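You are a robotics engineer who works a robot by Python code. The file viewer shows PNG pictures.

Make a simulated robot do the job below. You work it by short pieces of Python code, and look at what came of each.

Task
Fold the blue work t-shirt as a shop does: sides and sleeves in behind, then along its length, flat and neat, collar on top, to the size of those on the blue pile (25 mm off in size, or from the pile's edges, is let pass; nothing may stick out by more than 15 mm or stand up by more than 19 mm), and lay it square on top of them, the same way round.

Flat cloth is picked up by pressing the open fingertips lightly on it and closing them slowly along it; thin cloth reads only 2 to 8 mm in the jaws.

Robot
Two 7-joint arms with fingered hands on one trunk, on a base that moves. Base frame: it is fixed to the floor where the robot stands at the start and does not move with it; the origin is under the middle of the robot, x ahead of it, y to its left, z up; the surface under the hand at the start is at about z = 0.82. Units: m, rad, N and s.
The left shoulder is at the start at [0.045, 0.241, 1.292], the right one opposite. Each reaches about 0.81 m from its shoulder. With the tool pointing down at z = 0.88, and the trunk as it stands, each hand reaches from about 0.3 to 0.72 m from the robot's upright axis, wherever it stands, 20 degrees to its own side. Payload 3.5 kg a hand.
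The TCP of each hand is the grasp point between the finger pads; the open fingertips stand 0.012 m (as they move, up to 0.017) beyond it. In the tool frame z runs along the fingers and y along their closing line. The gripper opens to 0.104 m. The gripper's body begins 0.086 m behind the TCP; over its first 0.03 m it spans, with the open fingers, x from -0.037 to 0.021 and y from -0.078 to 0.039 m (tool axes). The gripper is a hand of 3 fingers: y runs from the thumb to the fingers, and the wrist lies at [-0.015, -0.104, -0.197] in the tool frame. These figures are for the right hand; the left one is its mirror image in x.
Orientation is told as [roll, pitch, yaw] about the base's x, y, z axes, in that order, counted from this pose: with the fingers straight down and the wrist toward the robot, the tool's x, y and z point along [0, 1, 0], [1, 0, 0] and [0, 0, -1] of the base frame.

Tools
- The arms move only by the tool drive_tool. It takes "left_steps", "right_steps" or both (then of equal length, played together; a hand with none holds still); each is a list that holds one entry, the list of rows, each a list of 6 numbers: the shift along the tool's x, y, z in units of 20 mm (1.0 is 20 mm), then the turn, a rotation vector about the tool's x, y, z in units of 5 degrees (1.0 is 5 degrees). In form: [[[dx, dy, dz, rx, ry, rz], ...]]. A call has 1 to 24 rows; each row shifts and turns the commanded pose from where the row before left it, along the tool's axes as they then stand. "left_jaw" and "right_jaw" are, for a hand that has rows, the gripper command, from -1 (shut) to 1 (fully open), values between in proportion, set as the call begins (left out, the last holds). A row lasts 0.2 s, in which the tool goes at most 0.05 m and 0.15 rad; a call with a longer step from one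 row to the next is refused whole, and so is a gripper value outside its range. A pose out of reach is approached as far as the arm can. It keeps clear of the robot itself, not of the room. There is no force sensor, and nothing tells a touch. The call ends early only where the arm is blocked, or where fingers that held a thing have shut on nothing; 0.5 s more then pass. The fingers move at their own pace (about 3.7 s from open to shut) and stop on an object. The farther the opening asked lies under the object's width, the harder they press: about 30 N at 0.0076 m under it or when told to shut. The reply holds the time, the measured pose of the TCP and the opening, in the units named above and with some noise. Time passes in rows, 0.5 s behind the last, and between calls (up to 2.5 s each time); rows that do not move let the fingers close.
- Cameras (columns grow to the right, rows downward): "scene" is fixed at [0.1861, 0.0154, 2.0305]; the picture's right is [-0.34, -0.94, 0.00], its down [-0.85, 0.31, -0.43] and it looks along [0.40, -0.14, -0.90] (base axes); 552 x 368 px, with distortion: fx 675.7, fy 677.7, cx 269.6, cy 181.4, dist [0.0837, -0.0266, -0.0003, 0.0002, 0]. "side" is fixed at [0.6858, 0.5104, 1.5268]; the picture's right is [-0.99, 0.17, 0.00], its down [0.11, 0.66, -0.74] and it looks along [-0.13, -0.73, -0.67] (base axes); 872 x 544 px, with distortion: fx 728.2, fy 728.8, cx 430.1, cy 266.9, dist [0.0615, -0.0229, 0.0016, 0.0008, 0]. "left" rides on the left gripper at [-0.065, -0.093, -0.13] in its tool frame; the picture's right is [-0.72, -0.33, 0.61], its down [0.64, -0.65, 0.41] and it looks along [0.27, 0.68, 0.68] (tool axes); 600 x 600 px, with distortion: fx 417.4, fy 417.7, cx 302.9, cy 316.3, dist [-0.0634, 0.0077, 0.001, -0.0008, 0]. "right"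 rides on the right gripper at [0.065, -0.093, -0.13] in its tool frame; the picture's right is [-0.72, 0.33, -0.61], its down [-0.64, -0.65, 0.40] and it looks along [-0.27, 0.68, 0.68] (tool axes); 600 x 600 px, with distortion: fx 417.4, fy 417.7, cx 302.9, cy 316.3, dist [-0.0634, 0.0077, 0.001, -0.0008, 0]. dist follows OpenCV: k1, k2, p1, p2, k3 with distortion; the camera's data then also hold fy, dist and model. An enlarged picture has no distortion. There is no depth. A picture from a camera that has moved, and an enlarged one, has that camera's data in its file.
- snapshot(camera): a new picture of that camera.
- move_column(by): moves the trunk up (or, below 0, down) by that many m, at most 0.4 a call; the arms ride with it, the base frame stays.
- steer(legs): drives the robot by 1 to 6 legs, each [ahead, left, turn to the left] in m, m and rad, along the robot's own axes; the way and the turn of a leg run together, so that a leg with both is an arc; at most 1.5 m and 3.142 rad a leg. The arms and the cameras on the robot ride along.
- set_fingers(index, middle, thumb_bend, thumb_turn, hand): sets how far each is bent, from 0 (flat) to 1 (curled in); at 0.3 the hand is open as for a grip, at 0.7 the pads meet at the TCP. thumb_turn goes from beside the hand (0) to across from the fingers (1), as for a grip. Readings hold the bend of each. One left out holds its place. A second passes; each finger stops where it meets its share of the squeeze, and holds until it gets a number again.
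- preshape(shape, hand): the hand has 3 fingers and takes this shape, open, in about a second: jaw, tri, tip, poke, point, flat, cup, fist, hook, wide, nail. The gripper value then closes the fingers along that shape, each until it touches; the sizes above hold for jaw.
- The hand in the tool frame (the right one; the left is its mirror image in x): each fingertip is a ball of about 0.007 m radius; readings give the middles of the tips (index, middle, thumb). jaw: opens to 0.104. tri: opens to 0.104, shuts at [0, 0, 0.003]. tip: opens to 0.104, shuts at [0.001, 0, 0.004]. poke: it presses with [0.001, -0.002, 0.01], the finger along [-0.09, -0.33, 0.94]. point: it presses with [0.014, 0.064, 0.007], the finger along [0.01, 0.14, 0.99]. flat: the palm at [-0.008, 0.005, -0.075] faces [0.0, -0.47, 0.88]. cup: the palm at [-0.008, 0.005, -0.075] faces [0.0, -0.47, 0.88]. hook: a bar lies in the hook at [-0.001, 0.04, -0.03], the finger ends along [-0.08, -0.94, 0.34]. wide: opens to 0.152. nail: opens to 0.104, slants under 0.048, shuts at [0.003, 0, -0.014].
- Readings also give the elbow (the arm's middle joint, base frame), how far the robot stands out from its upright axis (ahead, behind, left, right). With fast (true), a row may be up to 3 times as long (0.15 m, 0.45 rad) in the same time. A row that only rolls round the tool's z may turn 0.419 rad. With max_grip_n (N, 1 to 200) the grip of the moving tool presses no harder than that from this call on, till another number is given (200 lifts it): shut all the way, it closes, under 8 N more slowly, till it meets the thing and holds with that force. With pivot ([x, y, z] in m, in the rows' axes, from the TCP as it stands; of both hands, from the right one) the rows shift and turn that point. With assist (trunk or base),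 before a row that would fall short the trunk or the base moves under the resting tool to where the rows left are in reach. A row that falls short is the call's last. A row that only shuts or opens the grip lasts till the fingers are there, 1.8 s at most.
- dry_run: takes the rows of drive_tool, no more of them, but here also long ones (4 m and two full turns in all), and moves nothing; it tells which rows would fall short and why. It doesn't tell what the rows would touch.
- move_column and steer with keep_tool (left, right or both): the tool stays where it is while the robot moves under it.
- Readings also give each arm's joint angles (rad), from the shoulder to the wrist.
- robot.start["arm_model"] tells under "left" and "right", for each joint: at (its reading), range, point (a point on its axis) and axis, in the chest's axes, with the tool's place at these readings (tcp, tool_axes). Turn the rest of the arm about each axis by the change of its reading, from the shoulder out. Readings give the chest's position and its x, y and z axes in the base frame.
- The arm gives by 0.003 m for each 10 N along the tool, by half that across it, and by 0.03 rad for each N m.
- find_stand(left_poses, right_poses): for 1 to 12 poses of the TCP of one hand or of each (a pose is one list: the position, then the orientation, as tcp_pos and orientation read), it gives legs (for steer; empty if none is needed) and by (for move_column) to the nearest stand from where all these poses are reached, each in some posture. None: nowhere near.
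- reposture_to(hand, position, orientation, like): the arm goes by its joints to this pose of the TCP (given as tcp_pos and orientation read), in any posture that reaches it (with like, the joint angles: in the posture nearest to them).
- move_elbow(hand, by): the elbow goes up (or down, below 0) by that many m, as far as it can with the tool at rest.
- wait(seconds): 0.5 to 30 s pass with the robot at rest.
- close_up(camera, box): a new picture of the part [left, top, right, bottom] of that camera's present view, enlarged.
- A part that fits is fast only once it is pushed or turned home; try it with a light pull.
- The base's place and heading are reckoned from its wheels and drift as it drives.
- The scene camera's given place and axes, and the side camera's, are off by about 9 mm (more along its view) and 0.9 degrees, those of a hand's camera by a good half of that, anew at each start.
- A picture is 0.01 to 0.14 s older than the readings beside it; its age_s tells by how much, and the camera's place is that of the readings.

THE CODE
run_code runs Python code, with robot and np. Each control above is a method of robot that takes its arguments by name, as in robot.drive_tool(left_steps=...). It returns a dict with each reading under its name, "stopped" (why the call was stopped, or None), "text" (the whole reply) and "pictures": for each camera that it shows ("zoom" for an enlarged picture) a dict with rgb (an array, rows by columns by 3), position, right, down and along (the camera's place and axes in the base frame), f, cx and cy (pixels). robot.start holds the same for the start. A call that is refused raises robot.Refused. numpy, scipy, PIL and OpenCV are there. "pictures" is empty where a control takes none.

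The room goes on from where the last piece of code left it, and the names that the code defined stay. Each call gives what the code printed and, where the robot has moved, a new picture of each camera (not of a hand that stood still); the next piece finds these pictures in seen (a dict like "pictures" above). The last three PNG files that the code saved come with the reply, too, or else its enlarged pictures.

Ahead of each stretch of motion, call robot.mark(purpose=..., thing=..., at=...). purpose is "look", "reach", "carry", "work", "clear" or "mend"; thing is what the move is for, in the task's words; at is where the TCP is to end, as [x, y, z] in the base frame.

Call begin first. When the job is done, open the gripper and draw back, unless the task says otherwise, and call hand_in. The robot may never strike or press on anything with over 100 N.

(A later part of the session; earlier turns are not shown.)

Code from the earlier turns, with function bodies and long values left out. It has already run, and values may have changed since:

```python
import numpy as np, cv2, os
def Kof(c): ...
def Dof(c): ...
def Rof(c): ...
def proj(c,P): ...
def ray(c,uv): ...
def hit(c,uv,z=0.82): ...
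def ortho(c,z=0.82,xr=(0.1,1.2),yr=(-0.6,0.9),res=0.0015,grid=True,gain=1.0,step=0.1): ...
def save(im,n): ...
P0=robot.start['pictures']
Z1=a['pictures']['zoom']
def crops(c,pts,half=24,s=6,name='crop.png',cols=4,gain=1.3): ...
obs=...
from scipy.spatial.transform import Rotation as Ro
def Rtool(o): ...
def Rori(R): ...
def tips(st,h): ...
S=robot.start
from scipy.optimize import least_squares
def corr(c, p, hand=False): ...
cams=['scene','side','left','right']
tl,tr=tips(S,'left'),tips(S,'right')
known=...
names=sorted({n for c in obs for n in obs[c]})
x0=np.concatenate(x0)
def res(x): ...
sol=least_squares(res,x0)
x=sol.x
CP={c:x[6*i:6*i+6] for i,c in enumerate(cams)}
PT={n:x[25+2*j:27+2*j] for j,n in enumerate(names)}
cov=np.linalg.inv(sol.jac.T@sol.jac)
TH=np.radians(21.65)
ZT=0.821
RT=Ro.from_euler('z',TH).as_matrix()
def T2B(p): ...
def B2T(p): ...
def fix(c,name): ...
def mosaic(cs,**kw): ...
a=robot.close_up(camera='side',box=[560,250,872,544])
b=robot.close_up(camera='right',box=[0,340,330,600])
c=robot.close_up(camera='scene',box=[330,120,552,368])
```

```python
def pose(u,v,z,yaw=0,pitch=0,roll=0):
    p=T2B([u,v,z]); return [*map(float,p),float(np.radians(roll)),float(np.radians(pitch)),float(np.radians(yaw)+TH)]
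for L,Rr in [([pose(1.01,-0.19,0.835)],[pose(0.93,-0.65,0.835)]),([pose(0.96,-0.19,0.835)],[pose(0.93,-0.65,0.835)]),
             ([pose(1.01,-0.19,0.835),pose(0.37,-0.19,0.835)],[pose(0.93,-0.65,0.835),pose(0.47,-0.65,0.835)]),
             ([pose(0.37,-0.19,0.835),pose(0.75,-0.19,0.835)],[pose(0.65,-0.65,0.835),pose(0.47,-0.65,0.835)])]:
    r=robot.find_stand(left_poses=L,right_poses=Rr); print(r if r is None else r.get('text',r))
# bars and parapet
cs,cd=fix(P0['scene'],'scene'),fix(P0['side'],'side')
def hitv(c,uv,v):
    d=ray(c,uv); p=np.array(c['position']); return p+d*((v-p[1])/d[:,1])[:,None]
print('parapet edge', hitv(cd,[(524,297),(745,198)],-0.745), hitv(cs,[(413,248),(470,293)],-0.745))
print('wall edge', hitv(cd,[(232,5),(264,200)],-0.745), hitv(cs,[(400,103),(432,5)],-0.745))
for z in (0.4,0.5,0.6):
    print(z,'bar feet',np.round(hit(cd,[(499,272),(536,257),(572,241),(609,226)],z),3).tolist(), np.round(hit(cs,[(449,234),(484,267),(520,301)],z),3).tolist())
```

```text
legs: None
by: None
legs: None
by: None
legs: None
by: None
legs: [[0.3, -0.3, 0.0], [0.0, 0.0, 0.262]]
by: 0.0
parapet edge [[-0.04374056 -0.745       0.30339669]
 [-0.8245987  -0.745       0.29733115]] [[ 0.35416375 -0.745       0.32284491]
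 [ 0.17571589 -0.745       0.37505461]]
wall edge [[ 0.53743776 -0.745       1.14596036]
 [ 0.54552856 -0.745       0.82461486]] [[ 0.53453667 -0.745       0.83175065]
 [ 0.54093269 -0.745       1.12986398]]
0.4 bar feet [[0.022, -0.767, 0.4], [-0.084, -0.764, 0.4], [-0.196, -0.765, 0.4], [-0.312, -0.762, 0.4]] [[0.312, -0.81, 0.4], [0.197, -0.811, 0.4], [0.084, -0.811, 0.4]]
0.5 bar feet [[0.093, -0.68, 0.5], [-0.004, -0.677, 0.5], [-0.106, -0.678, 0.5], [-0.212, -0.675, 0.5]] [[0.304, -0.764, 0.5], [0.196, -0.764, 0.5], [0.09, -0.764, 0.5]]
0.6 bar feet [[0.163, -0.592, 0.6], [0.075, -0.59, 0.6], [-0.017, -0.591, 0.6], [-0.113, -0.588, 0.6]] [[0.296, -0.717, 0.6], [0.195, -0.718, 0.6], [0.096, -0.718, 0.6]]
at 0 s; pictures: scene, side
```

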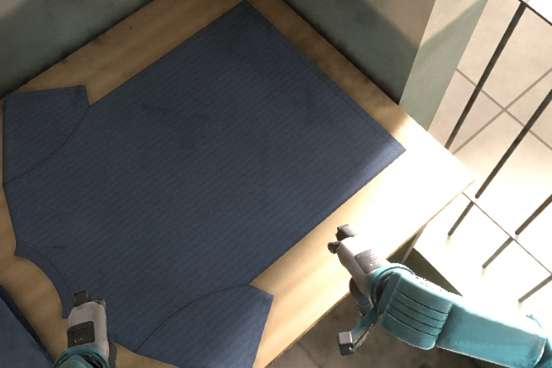

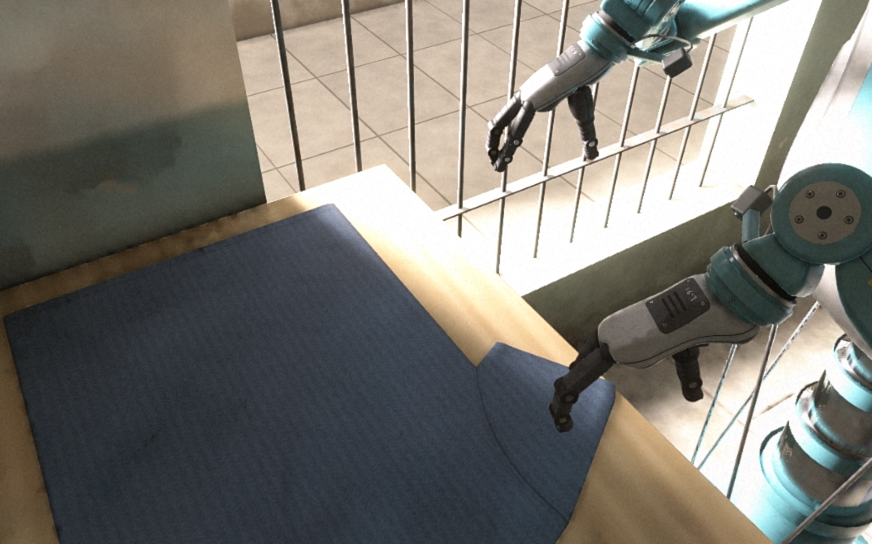

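```python
def fs(L=None,Rr=None):
    kw={}
    if L: kw['left_poses']=L
    if Rr: kw['right_poses']=Rr
    r=robot.find_stand(**kw)
    if r['legs'] is None: return None
    p=np.array([0.002,0.0004]);h=0
    for a,l,t in r['legs']:
        p=p+np.array([[np.cos(h),-np.sin(h)],[np.sin(h),np.cos(h)]])@[a,l]; h+=t
    return np.round(B2T([*p,0])[:2],3).tolist(), round(np.degrees(h-TH),1), r['by']
for u in (0.8,0.85,0.9,0.95,1.0,1.04):
    print(u,'L',fs(L=[pose(u,-0.19,0.835)]),'R',fs(Rr=[pose(u,-0.65,0.835)]),'both',fs([pose(u,-0.19,0.835)],[pose(u,-0.65,0.835)]))
```

```text
0.8 L ([0.114, -0.125], np.float64(-21.6), -0.2) R ([0.226, -0.25], np.float64(8.4), -0.1) both ([0.24, -0.418], np.float64(-6.6), -0.1)
0.85 L ([0.141, -0.056], np.float64(-36.7), -0.2) R ([0.24, -0.418], np.float64(8.4), -0.1) both ([0.24, -0.418], np.float64(-6.6), -0.1)
0.9 L ([0.226, -0.25], np.float64(-21.6), -0.1) R ([0.198, -0.32], np.float64(38.3), -0.1) both ([0.24, -0.418], np.float64(-6.6), -0.1)
0.95 L ([0.226, -0.25], np.float64(-36.7), -0.1) R ([0.142, -0.46], np.float64(38.3), -0.2) both None
1.0 L ([0.211, -0.083], np.float64(-81.6), -0.1) R ([0.142, -0.46], np.float64(38.3), -0.2) both None
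1.04 L ([0.211, -0.083], np.float64(-81.6), -0.1) R None both None
at 0 s; pictures: scene, side
```

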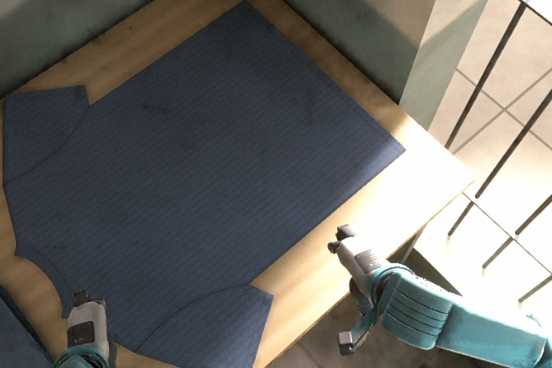

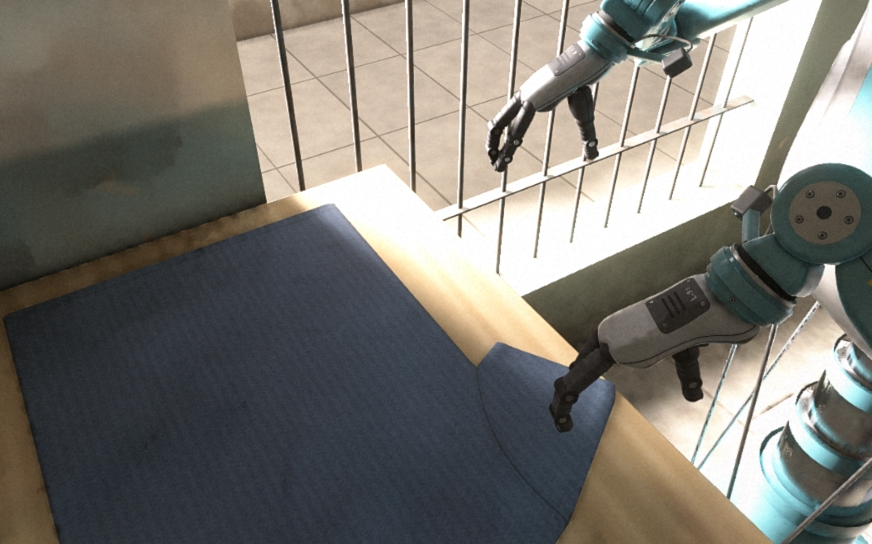

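```python
AM=robot.start['arm_model']
def rodr(a,t):
    K=np.array([[0,-a[2],a[1]],[a[2],0,-a[0]],[-a[1],a[0],0]]); return np.eye(3)+np.sin(t)*K+(1-np.cos(t))*K@K
AMn={h:{k:np.array(v,float) for k,v in AM[h].items()} for h in AM}
for h in AMn: AMn[h]['axis']/=np.linalg.norm(AMn[h]['axis'],axis=1,keepdims=True)
def fk(h,q):
    m=AMn[h]; R=np.eye(3); t=np.zeros(3); pts=[];axs=[]
    for i in range(7):
        pts.append(R@m['point'][i]+t); axs.append(R@m['axis'][i])
        Ri=rodr(m['axis'][i],q[i]-m['at'][i]); ti=m['point'][i]-Ri@m['point'][i]
        t=R@ti+t; R=R@Ri
    return R@m['tcp']+t, R@m['tool_axes'].T, np.array(pts), np.array(axs)
def chestT(u,v,hd,z=1.293,pitch=0.0683,ahead=0.0226):
    Rz=Ro.from_euler('z',np.radians(hd)).as_matrix()
    return np.array([u,v,z])+Rz@[ahead,0,0], Rz@Ro.from_euler('y',pitch).as_matrix()
def RT_(yaw=0,pitch=0,roll=0): return Rtool(np.radians([roll,pitch,yaw]))
def ik(h,ch,p,R,q0=None,w=0.002,margin=0.03):
    m=AMn[h]; q0=m['at'] if q0 is None else np.array(q0)
    pc=ch[1].T@(np.array(p)-ch[0]); Rc=ch[1].T@R
    lo,hi=m['range'][:,0]+margin,m['range'][:,1]-margin
    def f(q):
        a,B,_,_=fk(h,q); return np.r_[a-pc,0.3*Ro.from_matrix(B@Rc.T).as_rotvec(),w*(q-q0)]
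    s=least_squares(f,np.clip(q0,lo+1e-4,hi-1e-4),bounds=(lo,hi))
    a,B,pts,_=fk(h,s.x)
    return s.x,np.linalg.norm(s.fun[:6]),pts@ch[1].T+ch[0]
for z in (1.293,1.2,1.1,1.0):
    ch=chestT(0,0,0,z); out=[]
    for u in np.arange(0.64,0.82,0.02):
        q,e,pts=ik('left',ch,[u,0.24,0.835],RT_()); out.append((round(u,2),round(e*1000,1)))
    print(z,[(float(a),float(b)) for a,b in out])
print(fk('left',np.zeros(7))[2]); print(fk('left',np.zeros(7))[:2])
```

```text
1.293 [(0.64, 0.1), (0.66, 0.3), (0.68, 9.3), (0.7, 25.8), (0.72, 42.4), (0.74, 59.1), (0.76, 76.0), (0.78, 92.9), (0.8, 110.0)]
1.2 [(0.64, 0.1), (0.66, 0.1), (0.68, 0.1), (0.7, 0.3), (0.72, 12.4), (0.74, 29.4), (0.76, 46.5), (0.78, 63.7), (0.8, 81.0)]
1.1 [(0.64, 0.0), (0.66, 0.1), (0.68, 0.1), (0.7, 0.1), (0.72, 0.3), (0.74, 12.0), (0.76, 29.0), (0.78, 46.1), (0.8, 63.4)]
1.0 [(0.64, 0.0), (0.66, 0.1), (0.68, 0.1), (0.7, 0.1), (0.72, 0.2), (0.74, 9.4), (0.76, 26.0), (0.78, 42.7), (0.8, 59.6)]
[[ 0.02        0.1735      0.        ]
 [ 0.02        0.2405      0.        ]
 [ 0.01998413  0.24053452 -0.09051209]
 [ 0.04872797  0.24050672 -0.30161996]
 [ 0.02001497  0.24056177 -0.39067853]
 [ 0.01996265  0.24058291 -0.58002923]
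 [ 0.01993269  0.24060757 -0.63504349]]
(array([-0.01544132,  0.22550143, -0.80042479]), array([[ 7.55000743e-05,  7.98586762e-01, -6.01841243e-01],
       [ 1.00000355e+00, -4.34050836e-05,  3.69526661e-05],
       [ 8.53182529e-05, -6.01842165e-01, -7.98583381e-01]]))
at 0 s; pictures: none, as the robot has not moved
```

```python
cB=corr(P0['side'],CP['side'])
im=cv2.resize(P0['side']['rgb'],None,fx=2,fy=2,interpolation=cv2.INTER_CUBIC)
im=np.pad(im,((0,200),(0,300),(0,0)))
t=np.linspace(0,2*np.pi,60)
for z in (0.3,0.5,0.7,0.82,1.0,1.2):
    for r_,col in ((0.07,(255,0,0)),(0.15,(0,160,0)),(0.24,(0,0,255))):
        uv=proj(cB,np.c_[r_*np.cos(t),r_*np.sin(t),np.full(60,z)])*2
        if r_==0.07 or z in (0.3,0.82): cv2.polylines(im,[uv.astype(np.int32)],False,col,1)
    q=proj(cB,[0,0,z])[0]*2; cv2.putText(im,str(z),(int(q[0]),int(q[1])),0,0.6,(255,0,255),2)
save(im[:,1100:],'trunk.png')
```

```text
at 0 s; pictures: trunk.png
```

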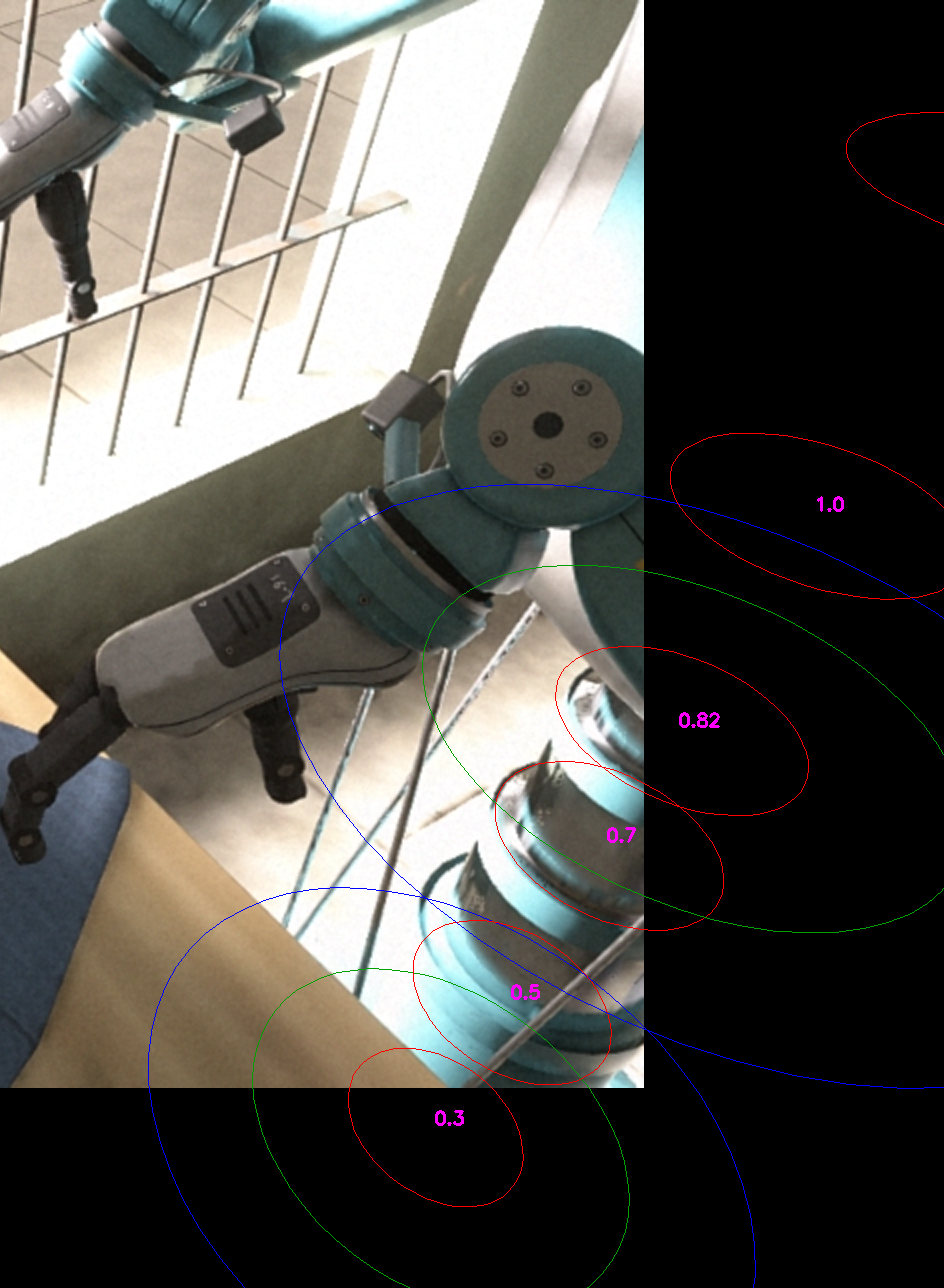

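```python
from scipy.spatial.transform import Slerp
OFF=np.zeros(3)  # odometry error in table frame: du,dv,dyaw (true = Rz(dyaw)*told + d)
def Roff(): return Ro.from_euler('z',OFF[2]).as_matrix()
def told2T(p): return Roff()@B2T(p)+np.r_[OFF[:2],0]
def T2told(p): return T2B(Roff().T@(np.array(p,float)-np.r_[OFF[:2],0]))
def Rtold2T(R): return Roff()@RT.T@R
def RT2told(R): return RT@Roff().T@R
ST=dict(robot.start); CMD={}
def sync(h=None):
    for k in (['left','right'] if h is None else [h]):
        CMD[k]=(np.array(ST[k+'_tcp_pos'],float),Rtool(ST[k+'_orientation']))
sync()
def cur(h): return told2T(CMD[h][0]),Rtold2T(CMD[h][1])
def meas(h): return told2T(ST[h+'_tcp_pos']),Rtold2T(Rtool(ST[h+'_orientation']))
def chest(): return told2T(ST['chest position']),Rtold2T(np.array(ST['chest axes']).T)
def upd(r,show=True):
    ST.update({k:v for k,v in r.items() if k!='pictures'})
    if show: report()
    return r
def report():
    print('t',ST['time'],'stopped',ST['stopped'])
    for h in ('left','right'):
        p,R=meas(h); c=cur(h)[0]
        print(h,'T',np.round(p,4),'rpy',np.round(np.degrees(Rori(R)),1),'meas-cmd mm',np.round((p-c)*1000,1),'w',ST[h+'_gripper_width'],'elbow',np.round(told2T(ST[h+'_elbow']),3),'bend',ST[h+'_bend'])
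        print('    tips',ST[h+'_fingertips'],'q',ST[h+'_joint angles'])
    b=ST['robot x, y, heading']; print('base',np.round(told2T([b[0],b[1],0])[:2],3),round(np.degrees(b[2]-TH+OFF[2]),1),'out',ST['stands out'],'chest',np.round(chest()[0],3),'pitch',round(np.degrees(np.arcsin(-ST['chest axes'][0][2])),1))
def rows_for(h,path):
    p,R=CMD[h]; rows=[]
    for q,Q in path:
        q=T2told(q);Q=RT2told(Q)
        rows.append([*map(float,R.T@(q-p)/0.02),*map(float,Ro.from_matrix(R.T@Q).as_rotvec()/np.radians(5))]); p,R=q,Q
    return rows,(p,R)
def drive(L=None,R=None,lj=None,rj=None,dry=False,show=True,**kw):
    a={};end={}
    for h,path,j in (('left',L,lj),('right',R,rj)):
        if path is not None:
            rows,end[h]=rows_for(h,path); a[h+'_steps']=[rows]
            if j is not None and not dry: a[h+'_jaw']=float(j)
    if dry:
        r=robot.dry_run(**a); print(r['text']); return r
    r=robot.drive_tool(**a,**kw); CMD.update(end); upd(r,show)
    if r['stopped']: print('STOPPED',r['text'])
    return r
def spline(h,wps,n,ease=True,start=None):
    """smooth path from the commanded pose through waypoints [(p,R)], n rows"""
    from scipy.interpolate import PchipInterpolator
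    P=[start or cur(h)]+[(np.array(p,float),R) for p,R in wps]
    d=[0]
    for i in range(1,len(P)):
        d.append(d[-1]+max(np.linalg.norm(P[i][0]-P[i-1][0]),0.15*Ro.from_matrix(P[i][1]@P[i-1][1].T).magnitude(),1e-4))
    d=np.array(d)/d[-1]; f=PchipInterpolator(d,np.array([p for p,_ in P])); sl=Slerp(d,Ro.from_matrix(np.array([R for _,R in P])))
    t=np.arange(1,n+1)/n
    if ease: t=0.35*t+0.65*(0.5-0.5*np.cos(np.pi*t))
    t=np.clip(t,0,1)
    return [(f(s),sl(s).as_matrix()) for s in t]
def jaw(w): return 2*w/0.104-1
def mark(purpose,thing,at): robot.mark(purpose=purpose,thing=thing,at=[float(v) for v in np.round(T2told(at),3)])
def leg_to(u,v,hd):
    b=ST['robot x, y, heading']; p=T2told([u,v,0])[:2]-np.array(b[:2]); t=np.radians(hd)+TH-OFF[2]-b[2]
    p=np.array([[np.cos(b[2]),np.sin(b[2])],[-np.sin(b[2]),np.cos(b[2])]])@p
    if abs(t)>1e-4:
        V=np.array([[np.sin(t),-(1-np.cos(t))],[1-np.cos(t),np.sin(t)]])/t; p=np.linalg.solve(V,p)
    return [float(p[0]),float(p[1]),float(t)]
def chk(h,ch,path,q=None):
    for p,R in path:
        q,e,pts=ik(h,ch,p,R,q); print(h,np.round(p,3),np.round(np.degrees(Rori(R))),'err %.1f'%(e*1000),'q',np.round(q,2),'elbow',np.round(pts[3],2),'wrist',np.round(pts[5],2))
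ch=chestT(-0.10,-0.26,0,1.17)
chk('left',ch,[([0.345,-0.158,0.835],RT_(-12)),([0.17,-0.16,0.86],RT_(-12)),([0.37,-0.16,1.02],RT_(-12)),([0.56,-0.16,0.85],RT_(-12)),([0.56,-0.16,0.85],RT_(-12,20))])
chk('right',ch,[([0.47,-0.66,0.835],RT_(30)),([0.29,-0.66,0.86],RT_(30)),([0.37,-0.66,0.91],RT_(30)),([0.44,-0.66,0.85],RT_(30)),([0.44,-0.66,0.85],RT_(30,20))])
ch=chestT(0.11,-0.33,-15,1.17)
chk('left',ch,[([0.866,-0.158,0.835],RT_(12)),([0.65,-0.16,1.02],RT_(12,-15)),([0.46,-0.16,0.85],RT_(12,-30))])
chk('right',ch,[([0.74,-0.66,0.835],RT_(-35)),([0.58,-0.66,0.85],RT_(-35,-25))])
print(leg_to(-0.10,-0.26,0))
```

```text
left [ 0.345 -0.158  0.835] [  0.   0. -12.] err 0.0 q [ 0.81  0.6  -1.1   2.06  0.41 -1.45  0.98] elbow [0.13 0.13 0.98] wrist [ 0.25 -0.12  1.03]
left [ 0.17 -0.16  0.86] [  0.   0. -12.] err 40.3 q [ 0.55  0.5  -1.19  2.48  0.1  -1.89  1.09] elbow [0.08 0.1  0.93] wrist [ 0.1  -0.15  1.04]
left [ 0.37 -0.16  1.02] [  0.   0. -12.] err 0.0 q [ 1.07  0.37 -0.71  2.06  0.66 -1.95  0.78] elbow [0.2  0.07 1.03] wrist [ 0.27 -0.12  1.22]
left [ 0.56 -0.16  0.85] [  0.   0. -12.] err 0.1 q [ 1.1   0.14 -0.83  0.95  0.54 -1.09  0.37] elbow [0.21 0.   1.03] wrist [ 0.46 -0.12  1.05]
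left [ 0.56 -0.16  0.85] [ -0.  20. -12.] err 22.5 q [ 1.4  -0.13 -0.75  0.2   0.67 -1.15  0.07] elbow [ 0.24 -0.08  1.12] wrist [ 0.51 -0.13  1.07]
right [ 0.47  -0.66   0.835] [ 0.  0. 30.] err 0.1 q [ 0.74  0.69 -0.26  1.16  1.08 -1.23 -0.62] elbow [ 0.11 -0.69  1.  ] wrist [ 0.39 -0.73  1.03]
right [ 0.29 -0.66  0.86] [ 0.  0. 30.] err 0.0 q [-0.02  0.72  0.39  1.99  1.1  -1.47 -0.46] elbow [-0.05 -0.71  0.95] wrist [ 0.21 -0.73  1.06]
right [ 0.37 -0.66  0.91] [ 0.  0. 30.] err 0.0 q [ 0.41  0.74  0.16  1.75  1.06 -1.57 -0.42] elbow [ 0.04 -0.71  0.97] wrist [ 0.29 -0.73  1.11]
right [ 0.44 -0.66  0.85] [ 0.  0. 30.] err 0.0 q [ 0.6   0.62 -0.01  1.36  0.95 -1.4  -0.61] elbow [ 0.09 -0.68  0.97] wrist [ 0.36 -0.73  1.05]
right [ 0.44 -0.66  0.85] [ 0. 20. 30.] err 0.0 q [ 0.88  0.56 -0.24  1.11  0.75 -1.62 -0.56] elbow [ 0.15 -0.66  1.01] wrist [ 0.42 -0.69  1.07]
left [ 0.866 -0.158  0.835] [ 0.  0. 12.] err 0.1 q [ 1.2   0.41 -0.91  0.67  0.55 -1.01  0.74] elbow [ 0.5  -0.08  1.06] wrist [ 0.76 -0.16  1.03]
left [ 0.65 -0.16  1.02] [  0. -15.  12.] err 0.0 q [ 1.01  0.94 -0.78  2.29  0.49 -1.88  1.27] elbow [0.44 0.07 1.07] wrist [ 0.5  -0.18  1.18]
left [ 0.46 -0.16  0.85] [  0. -30.  12.] err 18.3 q [ 0.28  0.87 -1.42  2.48 -0.87 -1.98  1.65] elbow [0.32 0.08 0.96] wrist [ 0.27 -0.19  0.95]
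right [ 0.74  -0.66   0.835] [  0.   0. -35.] err 0.2 q [ 1.21 -0.   -0.79  0.54  0.23 -1.08  0.85] elbow [ 0.37 -0.63  1.06] wrist [ 0.65 -0.61  1.03]
right [ 0.58 -0.66  0.85] [  0. -25. -35.] err 0.0 q [ 0.55  0.48 -0.84  1.9  -0.33 -1.45  1.19] elbow [ 0.2  -0.73  0.93] wrist [ 0.43 -0.57  0.98]
[-0.05173674420138919, -0.2758095785879975, 0.3778637830567723]
at 0 s; pictures: none, as the robot has not moved
```

```python
for z in (1.29,1.23,1.17,1.11):
  for dv in (0.03,0.10):
    ch=chestT(0,0,0,z); s=''
    for zz,pt in ((0.85,0),(0.90,0),(0.90,-15),(0.85,20)):
        ok=[];q=None
        for u in np.arange(0.2,0.76,0.02):
            q,e,_=ik('left',ch,[u,dv,zz],RT_(-12,pt),None,margin=0.05)
            if e<0.001: ok.append(u)
        s+=' | z%.2f p%d: %s'%(zz,pt,(np.round([ok[0],ok[-1]],2) if ok else None))
    print(z,dv,s)
```

```text
1.29 0.03  | z0.85 p0: [0.2  0.64] | z0.90 p0: [0.2  0.66] | z0.90 p-15: [0.2 0.7] | z0.85 p20: [0.2  0.56]
1.29 0.1  | z0.85 p0: [0.2  0.66] | z0.90 p0: [0.26 0.68] | z0.90 p-15: [0.24 0.7 ] | z0.85 p20: [0.2  0.58]
1.23 0.03  | z0.85 p0: [0.2  0.66] | z0.90 p0: [0.26 0.68] | z0.90 p-15: [0.28 0.72] | z0.85 p20: [0.2  0.58]
1.23 0.1  | z0.85 p0: [0.28 0.68] | z0.90 p0: [0.34 0.7 ] | z0.90 p-15: [0.36 0.72] | z0.85 p20: [0.22 0.6 ]
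1.17 0.03  | z0.85 p0: [0.28 0.68] | z0.90 p0: [0.32 0.68] | z0.90 p-15: [0.34 0.72] | z0.85 p20: [0.2 0.6]
1.17 0.1  | z0.85 p0: [0.34 0.7 ] | z0.90 p0: [0.36 0.7 ] | z0.90 p-15: [0.4  0.74] | z0.85 p20: [0.28 0.62]
1.11 0.03  | z0.85 p0: [0.32 0.68] | z0.90 p0: [0.32 0.68] | z0.90 p-15: [0.38 0.74] | z0.85 p20: [0.24 0.6 ]
1.11 0.1  | z0.85 p0: [0.36 0.7 ] | z0.90 p0: [0.38 0.7 ] | z0.90 p-15: [0.42 0.76] | z0.85 p20: [0.3  0.62]
at 0 s; pictures: none, as the robot has not moved
```

```python
mark('reach','blue work t-shirt, near sleeve and hem corner',[0.36,-0.105,1.036])
lg=leg_to(-0.085,-0.26,0); print(lg)
r=robot.steer(legs=[lg]); ST.update({k:v for k,v in r.items() if k!='pictures'}); sync(); report(); print(r['text'][:300])
```

```text
[-0.03691564666577769, -0.2729756002150717, 0.3778637830567723]
t 2.3 stopped None
left T [ 0.3592 -0.1063  1.0358] rpy [-0.   0.1 -0. ] meas-cmd mm [0. 0. 0.] w 0.1036 elbow [0.153 0.151 1.136] bend [0.3, 0.3, 0.3, 0.97]
    tips [[-0.0063, 0.0577, 0.0033], [0.0113, 0.0582, 0.0035], [0.0003, -0.0595, 0.0018]] q [0.899, 0.681, -0.942, 2.211, 0.545, -1.714, 1.098]
right T [ 0.3221 -0.4725  1.0455] rpy [-0.   0.1 -0.3] meas-cmd mm [0. 0. 0.] w 0.1036 elbow [ 0.091 -0.69   1.098] bend [0.3, 0.3, 0.3, 0.97]
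    tips [[0.0057, 0.0575, 0.0023], [-0.0111, 0.059, 0.0041], [0.0004, -0.0593, 0.002]] q [0.581, 0.724, -0.548, 2.388, 0.529, -1.805, 0.88]
base [-0.09  -0.262] -0.0 out [0.52, 0.24, 0.48, 0.5] chest [-0.064 -0.261  1.293] pitch 3.9
time: 2.3
left_tcp_pos: [0.3731, 0.0337, 1.0358]
left_orientation: [0.0, 0.002, 0.377]
left_gripper_width: 0.1036
left_shape: jaw
left_bend: [0.3, 0.3, 0.3, 0.97]
left_fingertips: [[-0.0063, 0.0577, 0.0033], [0.0113, 0.0582, 0.0035], [0.0003, -0.0595, 0.0018]]
left_joint angles: [0.899, 0.681, -0.94
at 2 s; pictures: scene, right, left, side
```

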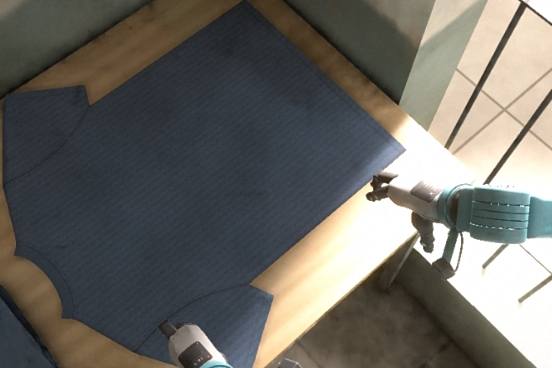

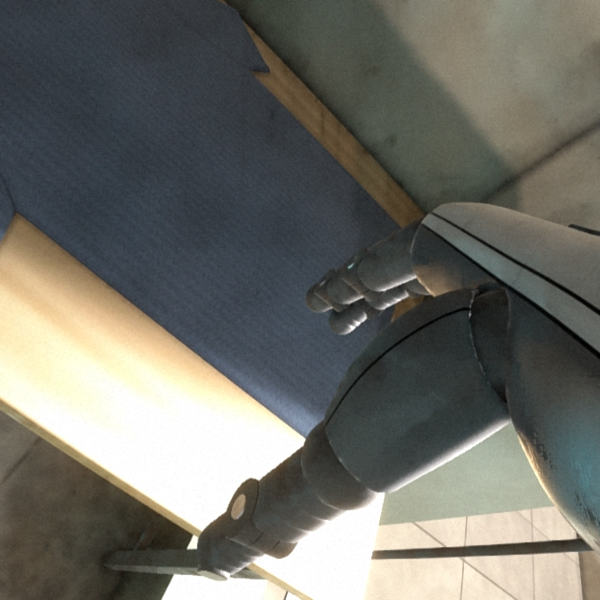

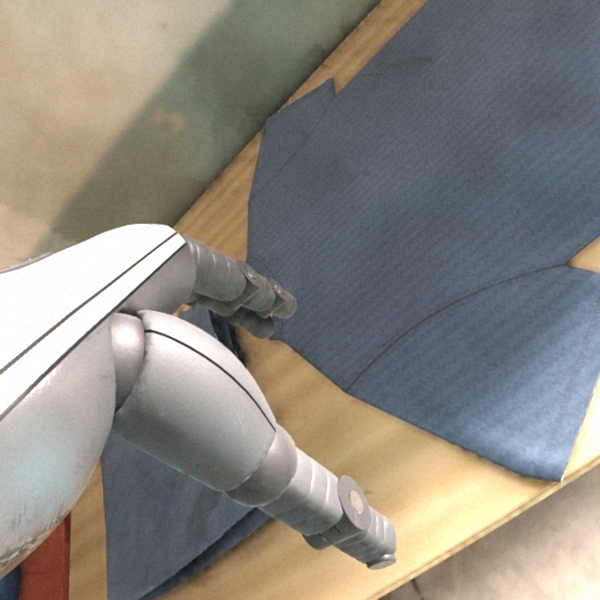

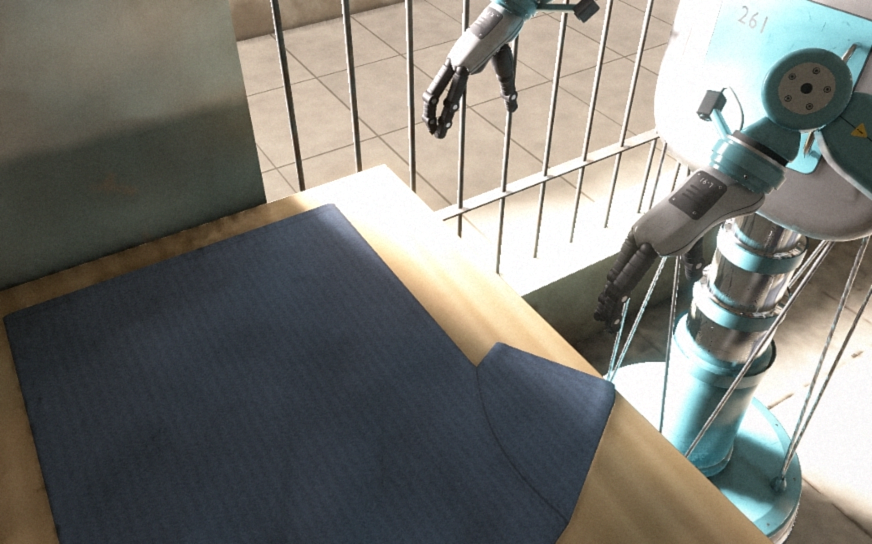

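```python
def camT(c,name):
    d=corr(c,CP[name])
    if name in ('left','right'):
        d['position']=told2T(d['position'])
        for k in ('right','down','along'): d[k]=Roff()@B2T(d[k])
    else:
        for k in ('position','right','down','along'): d[k]=B2T(d[k])
    return d
P1=dict(seen); S1=dict(ST)
LM={n:B2T([*PT[n],ZT+0.002]) for n in PT}
pl={n:tuple(proj(camT(P1['left'],'left'),LM[n])[0]) for n in ('pitF','slF_in','slF_out','pitN','shN','slN_out','colN')}
pr={n:tuple(proj(camT(P1['right'],'right'),LM[n])[0]) for n in ('pitF','slF_in','pitN','tabNR')}
crops(P1['left'],pl,half=20,name='c1.png');crops(P1['right'],pr,half=20,name='c2.png')
a=robot.close_up(camera='left',box=[0,280,320,600]); Z2=a['pictures']['zoom']
save(ortho(camT(Z2,'left'),z=0.845,xr=(0.3,0.9),yr=(-0.1,0.6),res=0.0008,gain=1.4,step=0.05),'o3.png')
```

```text
at 2 s; pictures: c1.png, c2.png, o3.png
```

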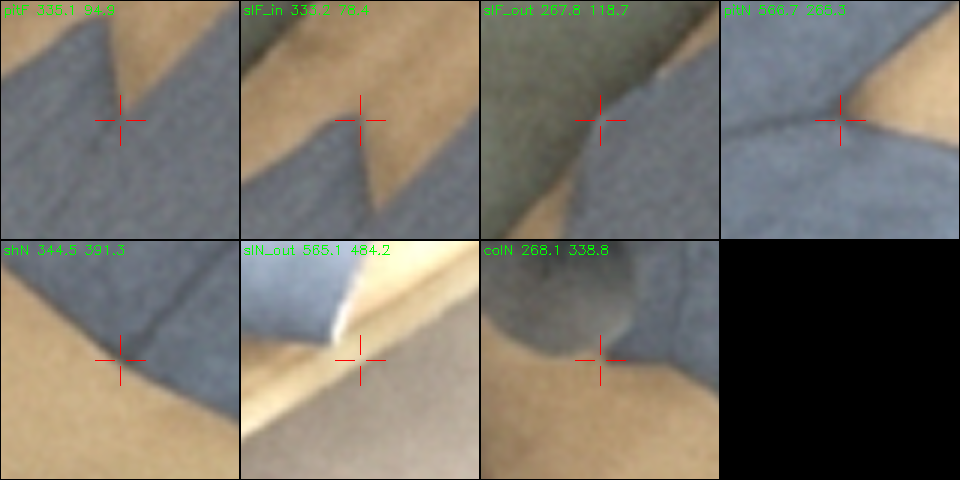

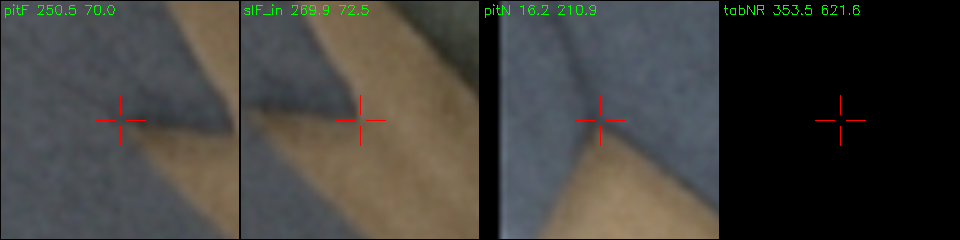

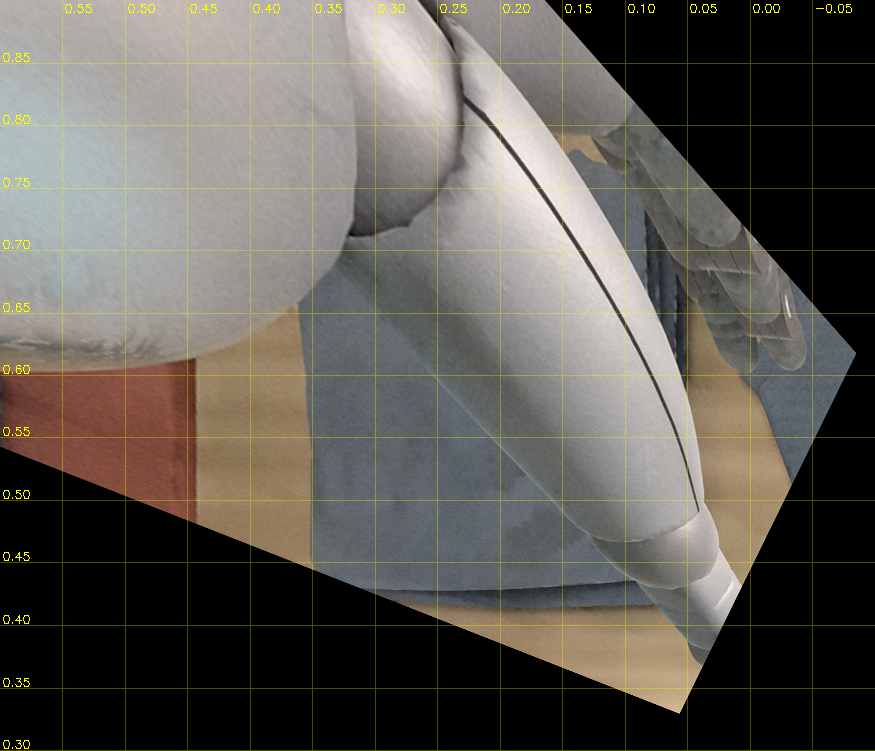

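```python
print(hit(camT(P1['left'],'left'),(560.6,481.5),ZT+.003))
gL=np.array([0.356,-0.158]); gR=np.array([0.478,-0.653]); RL=RT_(-12); RR=RT_(35)
L=spline('left',[([*gL,0.90],RL),([*gL,0.853],RL)],12)
R_=spline('right',[([0.465,-0.64,0.92],RR),([*gR,0.853],RR)],12)
drive(L,R_,dry=True)
mark('reach','near sleeve and near hem corner of the blue work t-shirt',[*gL,0.853])
r=drive(L,R_,lj=jaw(0.042),rj=jaw(0.042))
```

```text
[[ 0.32193225 -0.15133244  0.824     ]]
every row is in reach
left fingertips at the last pose, as now bent (base frame): [[0.447, -0.012, 0.85], [0.446, 0.005, 0.849], [0.331, -0.025, 0.851]]
right fingertips at the last pose, as now bent (base frame): [[0.712, -0.379, 0.85], [0.727, -0.387, 0.849], [0.653, -0.48, 0.851]]
t 5.1 stopped None
left T [ 0.3559 -0.1581  0.8524] rpy [ -0.1  -0.2 -12. ] meas-cmd mm [-0.1 -0.1 -0.6] w 0.0429 elbow [0.115 0.119 1.074] bend [0.54, 0.54, 0.53, 1.0]
    tips [[-0.0055, 0.0277, 0.0049], [0.0111, 0.0292, 0.003], [0.0001, -0.0286, 0.0029]] q [0.656, 0.569, -1.183, 1.836, 0.211, -1.173, 1.018]
right T [ 0.4786 -0.6529  0.8536] rpy [ 0.  -0.2 35. ] meas-cmd mm [0.6 0.1 0.6] w 0.0429 elbow [ 0.135 -0.669  1.114] bend [0.54, 0.54, 0.53, 1.0]
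    tips [[0.0058, 0.0282, 0.0044], [-0.0108, 0.0285, 0.0037], [-0.0003, -0.0289, 0.0025]] q [0.759, 0.628, -0.468, 0.824, 1.293, -0.974, -0.946]
base [-0.09  -0.263] -0.0 out [0.63, 0.24, 0.45, 0.52] chest [-0.064 -0.261  1.293] pitch 3.9
at 5 s; pictures: scene, right, left, side
```

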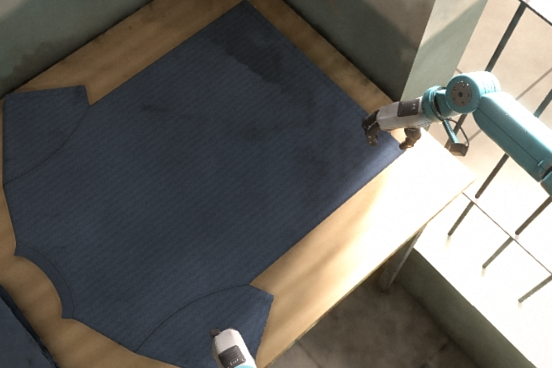

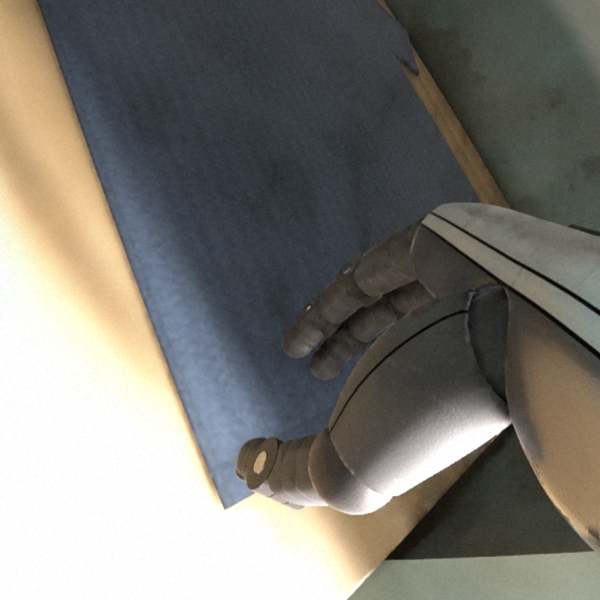

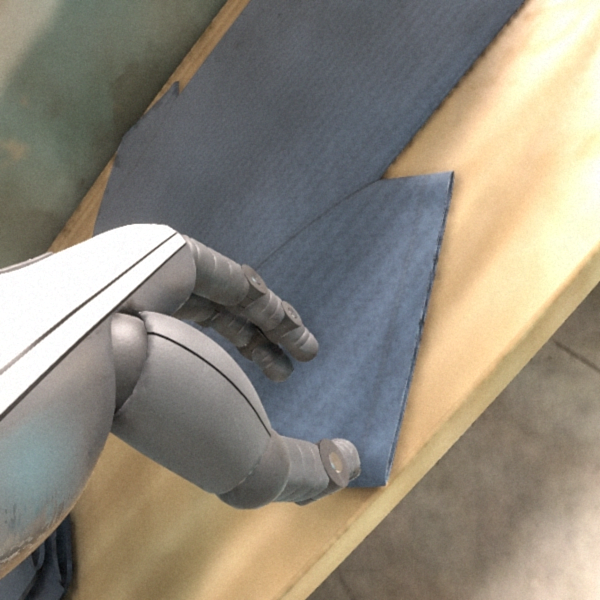

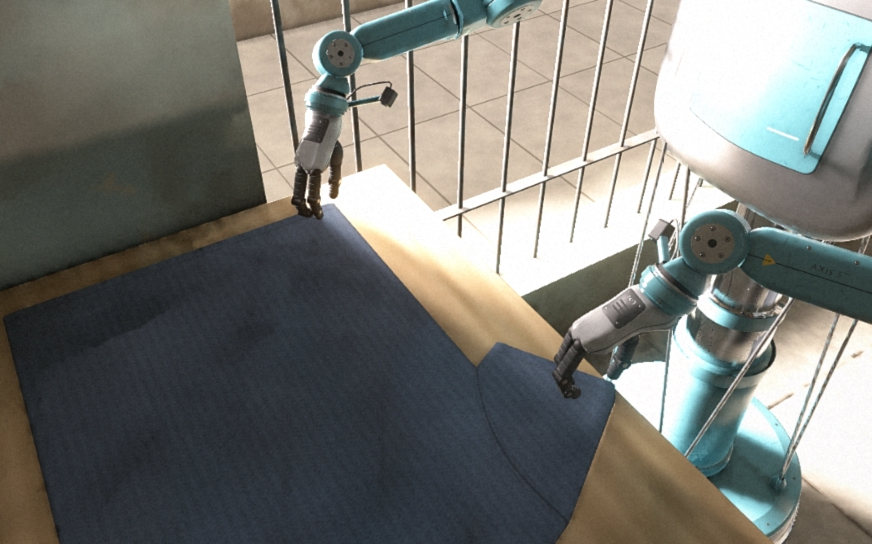

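```python
P2=dict(seen); S2=dict(ST)
o2={'left':{'slN_out':(386,486),'slN_in':(453,171),'pitN':(382,180),'slF_in':(178,81)},'right':{'hemN':(224.5,509),'pitF':(396,57),'slF_in':(419,75)}}
crops(P2['left'],o2['left'],half=20,name='c1.png');crops(P2['right'],o2['right'],half=20,name='c2.png')
pts={}
for h in ('left','right'):
    for n,p in zip('imt',tips(ST,h)): pts[h[0]+n]=tuple(proj(corr(P2['side'],CP['side']),p)[0])
crops(P2['side'],pts,half=20,name='c3.png',cols=3)
```

```text
at 5 s; pictures: c1.png, c2.png, c3.png
```

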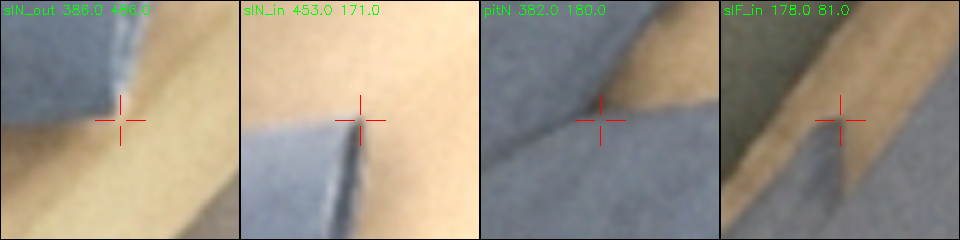

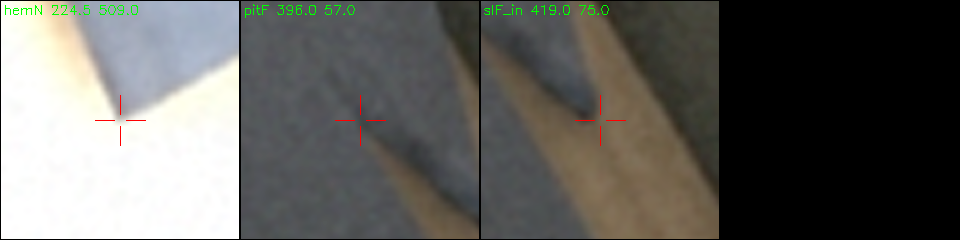

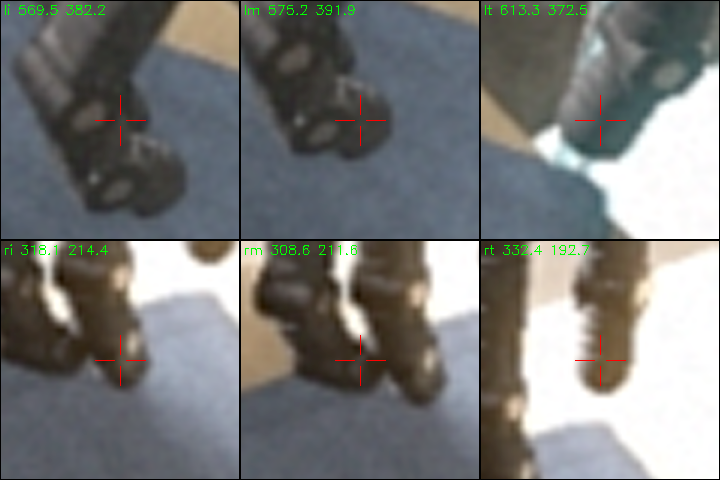

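```python
OB=[(P0[c],c,0,n,uv) for c in obs for n,uv in obs[c].items() if not(c=='side' and n=='slN_out')]
OB+=[(P1['left'],'left',1,n,uv) for n,uv in {'pitF':(335.3,94.6),'slF_in':(332.7,77.6),'pitN':(566.7,265.0),'shN':(345,391.3),'slN_out':(560.8,481.7)}.items()]
OB+=[(P1['right'],'right',1,n,uv) for n,uv in {'pitF':(251,70.3),'slF_in':(269.6,72.3),'pitN':(15.7,210.5)}.items()]
OB+=[(P2['left'],'left',1,n,uv) for n,uv in {'slN_out':(385.5,485.5),'slN_in':(452.7,171),'pitN':(381.5,178.5),'slF_in':(178,80.7)}.items()]
OB+=[(P2['right'],'right',1,n,uv) for n,uv in {'hemN':(224.5,509.2),'pitF':(396,57),'slF_in':(418.7,75.5)}.items()]
OB+=[(P0['side'],'side',0,'slN_out',(614.5,383))]
t2l,t2r=tips(S2,'left'),tips(S2,'right')
known2=[('side',t2l[1],(575,392.3)),('side',t2r[0],(318,214.5)),('side',t2r[2],(333,193.3))]
def res2(x):
    global OFF
    r=[]; off=x[-3:]
    for i,c in enumerate(cams):
        CP[c]=x[6*i:6*i+6]; k=1 if i<2 else 0.55
        r+=list(x[6*i:6*i+3]/(k*np.array([.005,.005,.008])))+list(x[6*i+3:6*i+6]/(k*0.009))
    for pic,c,s,n,uv in OB:
        OFF=off*s; j=names.index(n); z=x[24]+(0 if n.startswith('tab') else 0.002)
        r+=list((proj(camT(pic,c),[*x[25+2*j:27+2*j],z])[0]-uv)/0.9)
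    OFF=off*0
    for c,P,uv in known: r+=list((proj(camT(P0[c],c),told2T(P))[0]-uv)/2)
    OFF=off.copy()
    for c,P,uv in known2: r+=list((proj(camT(P0[c],c),told2T(P))[0]-uv)/1.5)
    r.append((x[24]-0.82)/0.006); r+=list(off/[0.005,0.005,0.01])
    return np.array(r)
x1=np.r_[x[:25],np.concatenate([LM[n][:2] for n in names]),0,0,0]
sol=least_squares(res2,x1); x2=sol.x; res2(x2)
cov=np.linalg.inv(sol.jac.T@sol.jac)
print(sol.cost,len(sol.fun),'z',x2[24],np.sqrt(cov[24,24]),'OFF',OFF)
for c in cams: print(c,np.round(CP[c],4))
LM={n:np.r_[x2[25+2*j:27+2*j],x2[24]+.002] for j,n in enumerate(names)}
for n in LM: print(n,np.round(LM[n],4))
ZT=x2[24]; report()
```

```text
22.47285195068637 130 z 0.8209948328875122 0.001454873862619525 OFF [-0.00043909 -0.00073404  0.00149202]
scene [ 0.002   0.002   0.0037  0.0117 -0.011   0.0082]
side [ 0.0056 -0.006  -0.0109 -0.0096 -0.0015 -0.0065]
left [-0.0001 -0.0025 -0.0051  0.0032 -0.0021 -0.006 ]
right [ 0.0026  0.001   0.002  -0.0025 -0.0012 -0.0004]
colF [0.7767 0.0199 0.823 ]
colN [0.6244 0.0215 0.823 ]
hemF [ 0.9456 -0.6811  0.823 ]
hemN [ 0.4512 -0.6819  0.823 ]
pitF [ 0.9476 -0.2653  0.823 ]
pitN [ 0.449  -0.2669  0.823 ]
shF [ 0.9101 -0.0427  0.823 ]
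shN [ 0.4906 -0.0392  0.823 ]
slF_in [ 0.9955 -0.2852  0.823 ]
slF_out [ 1.0815 -0.1567  0.823 ]
slN_in [ 0.4056 -0.2859  0.823 ]
slN_out [ 0.3204 -0.152   0.823 ]
tabFR [ 1.0727 -0.7377  0.823 ]
tabNR [ 0.3194 -0.7383  0.823 ]
t 5.1 stopped None
left T [ 0.3557 -0.1583  0.8524] rpy [ -0.1  -0.2 -11.9] meas-cmd mm [-0.1 -0.1 -0.6] w 0.0429 elbow [0.114 0.118 1.074] bend [0.54, 0.54, 0.53, 1.0]
    tips [[-0.0055, 0.0277, 0.0049], [0.0111, 0.0292, 0.003], [0.0001, -0.0286, 0.0029]] q [0.656, 0.569, -1.183, 1.836, 0.211, -1.173, 1.018]
right T [ 0.4791 -0.6529  0.8536] rpy [ 0.  -0.2 35. ] meas-cmd mm [0.6 0.1 0.6] w 0.0429 elbow [ 0.135 -0.669  1.114] bend [0.54, 0.54, 0.53, 1.0]
    tips [[0.0058, 0.0282, 0.0044], [-0.0108, 0.0285, 0.0037], [-0.0003, -0.0289, 0.0025]] q [0.759, 0.628, -0.468, 0.824, 1.293, -0.974, -0.946]
base [-0.09  -0.263] 0.0 out [0.63, 0.24, 0.45, 0.52] chest [-0.064 -0.262  1.293] pitch 3.9
at 5 s; pictures: none, as the robot has not moved
```

```python
gL=np.array([0.355,-0.159]); gR=np.array([0.478,-0.654])
L=spline('left',[([*gL,0.8315],RL)],4); R_=spline('right',[([*gR,0.8310],RR)],4)
mark('reach','near sleeve and near hem corner of the blue work t-shirt',[*gL,0.8315])
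r=drive(L,R_)
```

```text
t 6.4 stopped None
left T [ 0.3555 -0.1597  0.8328] rpy [ -0.1  -0.4 -11.9] meas-cmd mm [ 0.5 -0.7  1.3] w 0.0429 elbow [0.11  0.113 1.068] bend [0.54, 0.54, 0.53, 1.0]
    tips [[-0.0055, 0.0277, 0.0049], [0.0104, 0.0284, 0.0035], [0.0001, -0.0286, 0.0029]] q [0.63, 0.548, -1.192, 1.775, 0.176, -1.119, 1.023]
right T [ 0.4785 -0.6531  0.8329] rpy [-0.1 -0.3 35. ] meas-cmd mm [0.5 0.9 1.9] w 0.0425 elbow [ 0.142 -0.658  1.111] bend [0.55, 0.54, 0.52, 1.0]
    tips [[0.0062, 0.0275, 0.0041], [-0.0108, 0.0285, 0.0037], [-0.0003, -0.0289, 0.0025]] q [0.773, 0.583, -0.457, 0.714, 1.312, -0.939, -1.04]
base [-0.09  -0.263] 0.0 out [0.63, 0.24, 0.44, 0.52] chest [-0.065 -0.261  1.293] pitch 3.9
at 7 s; pictures: scene, right, left, side
```

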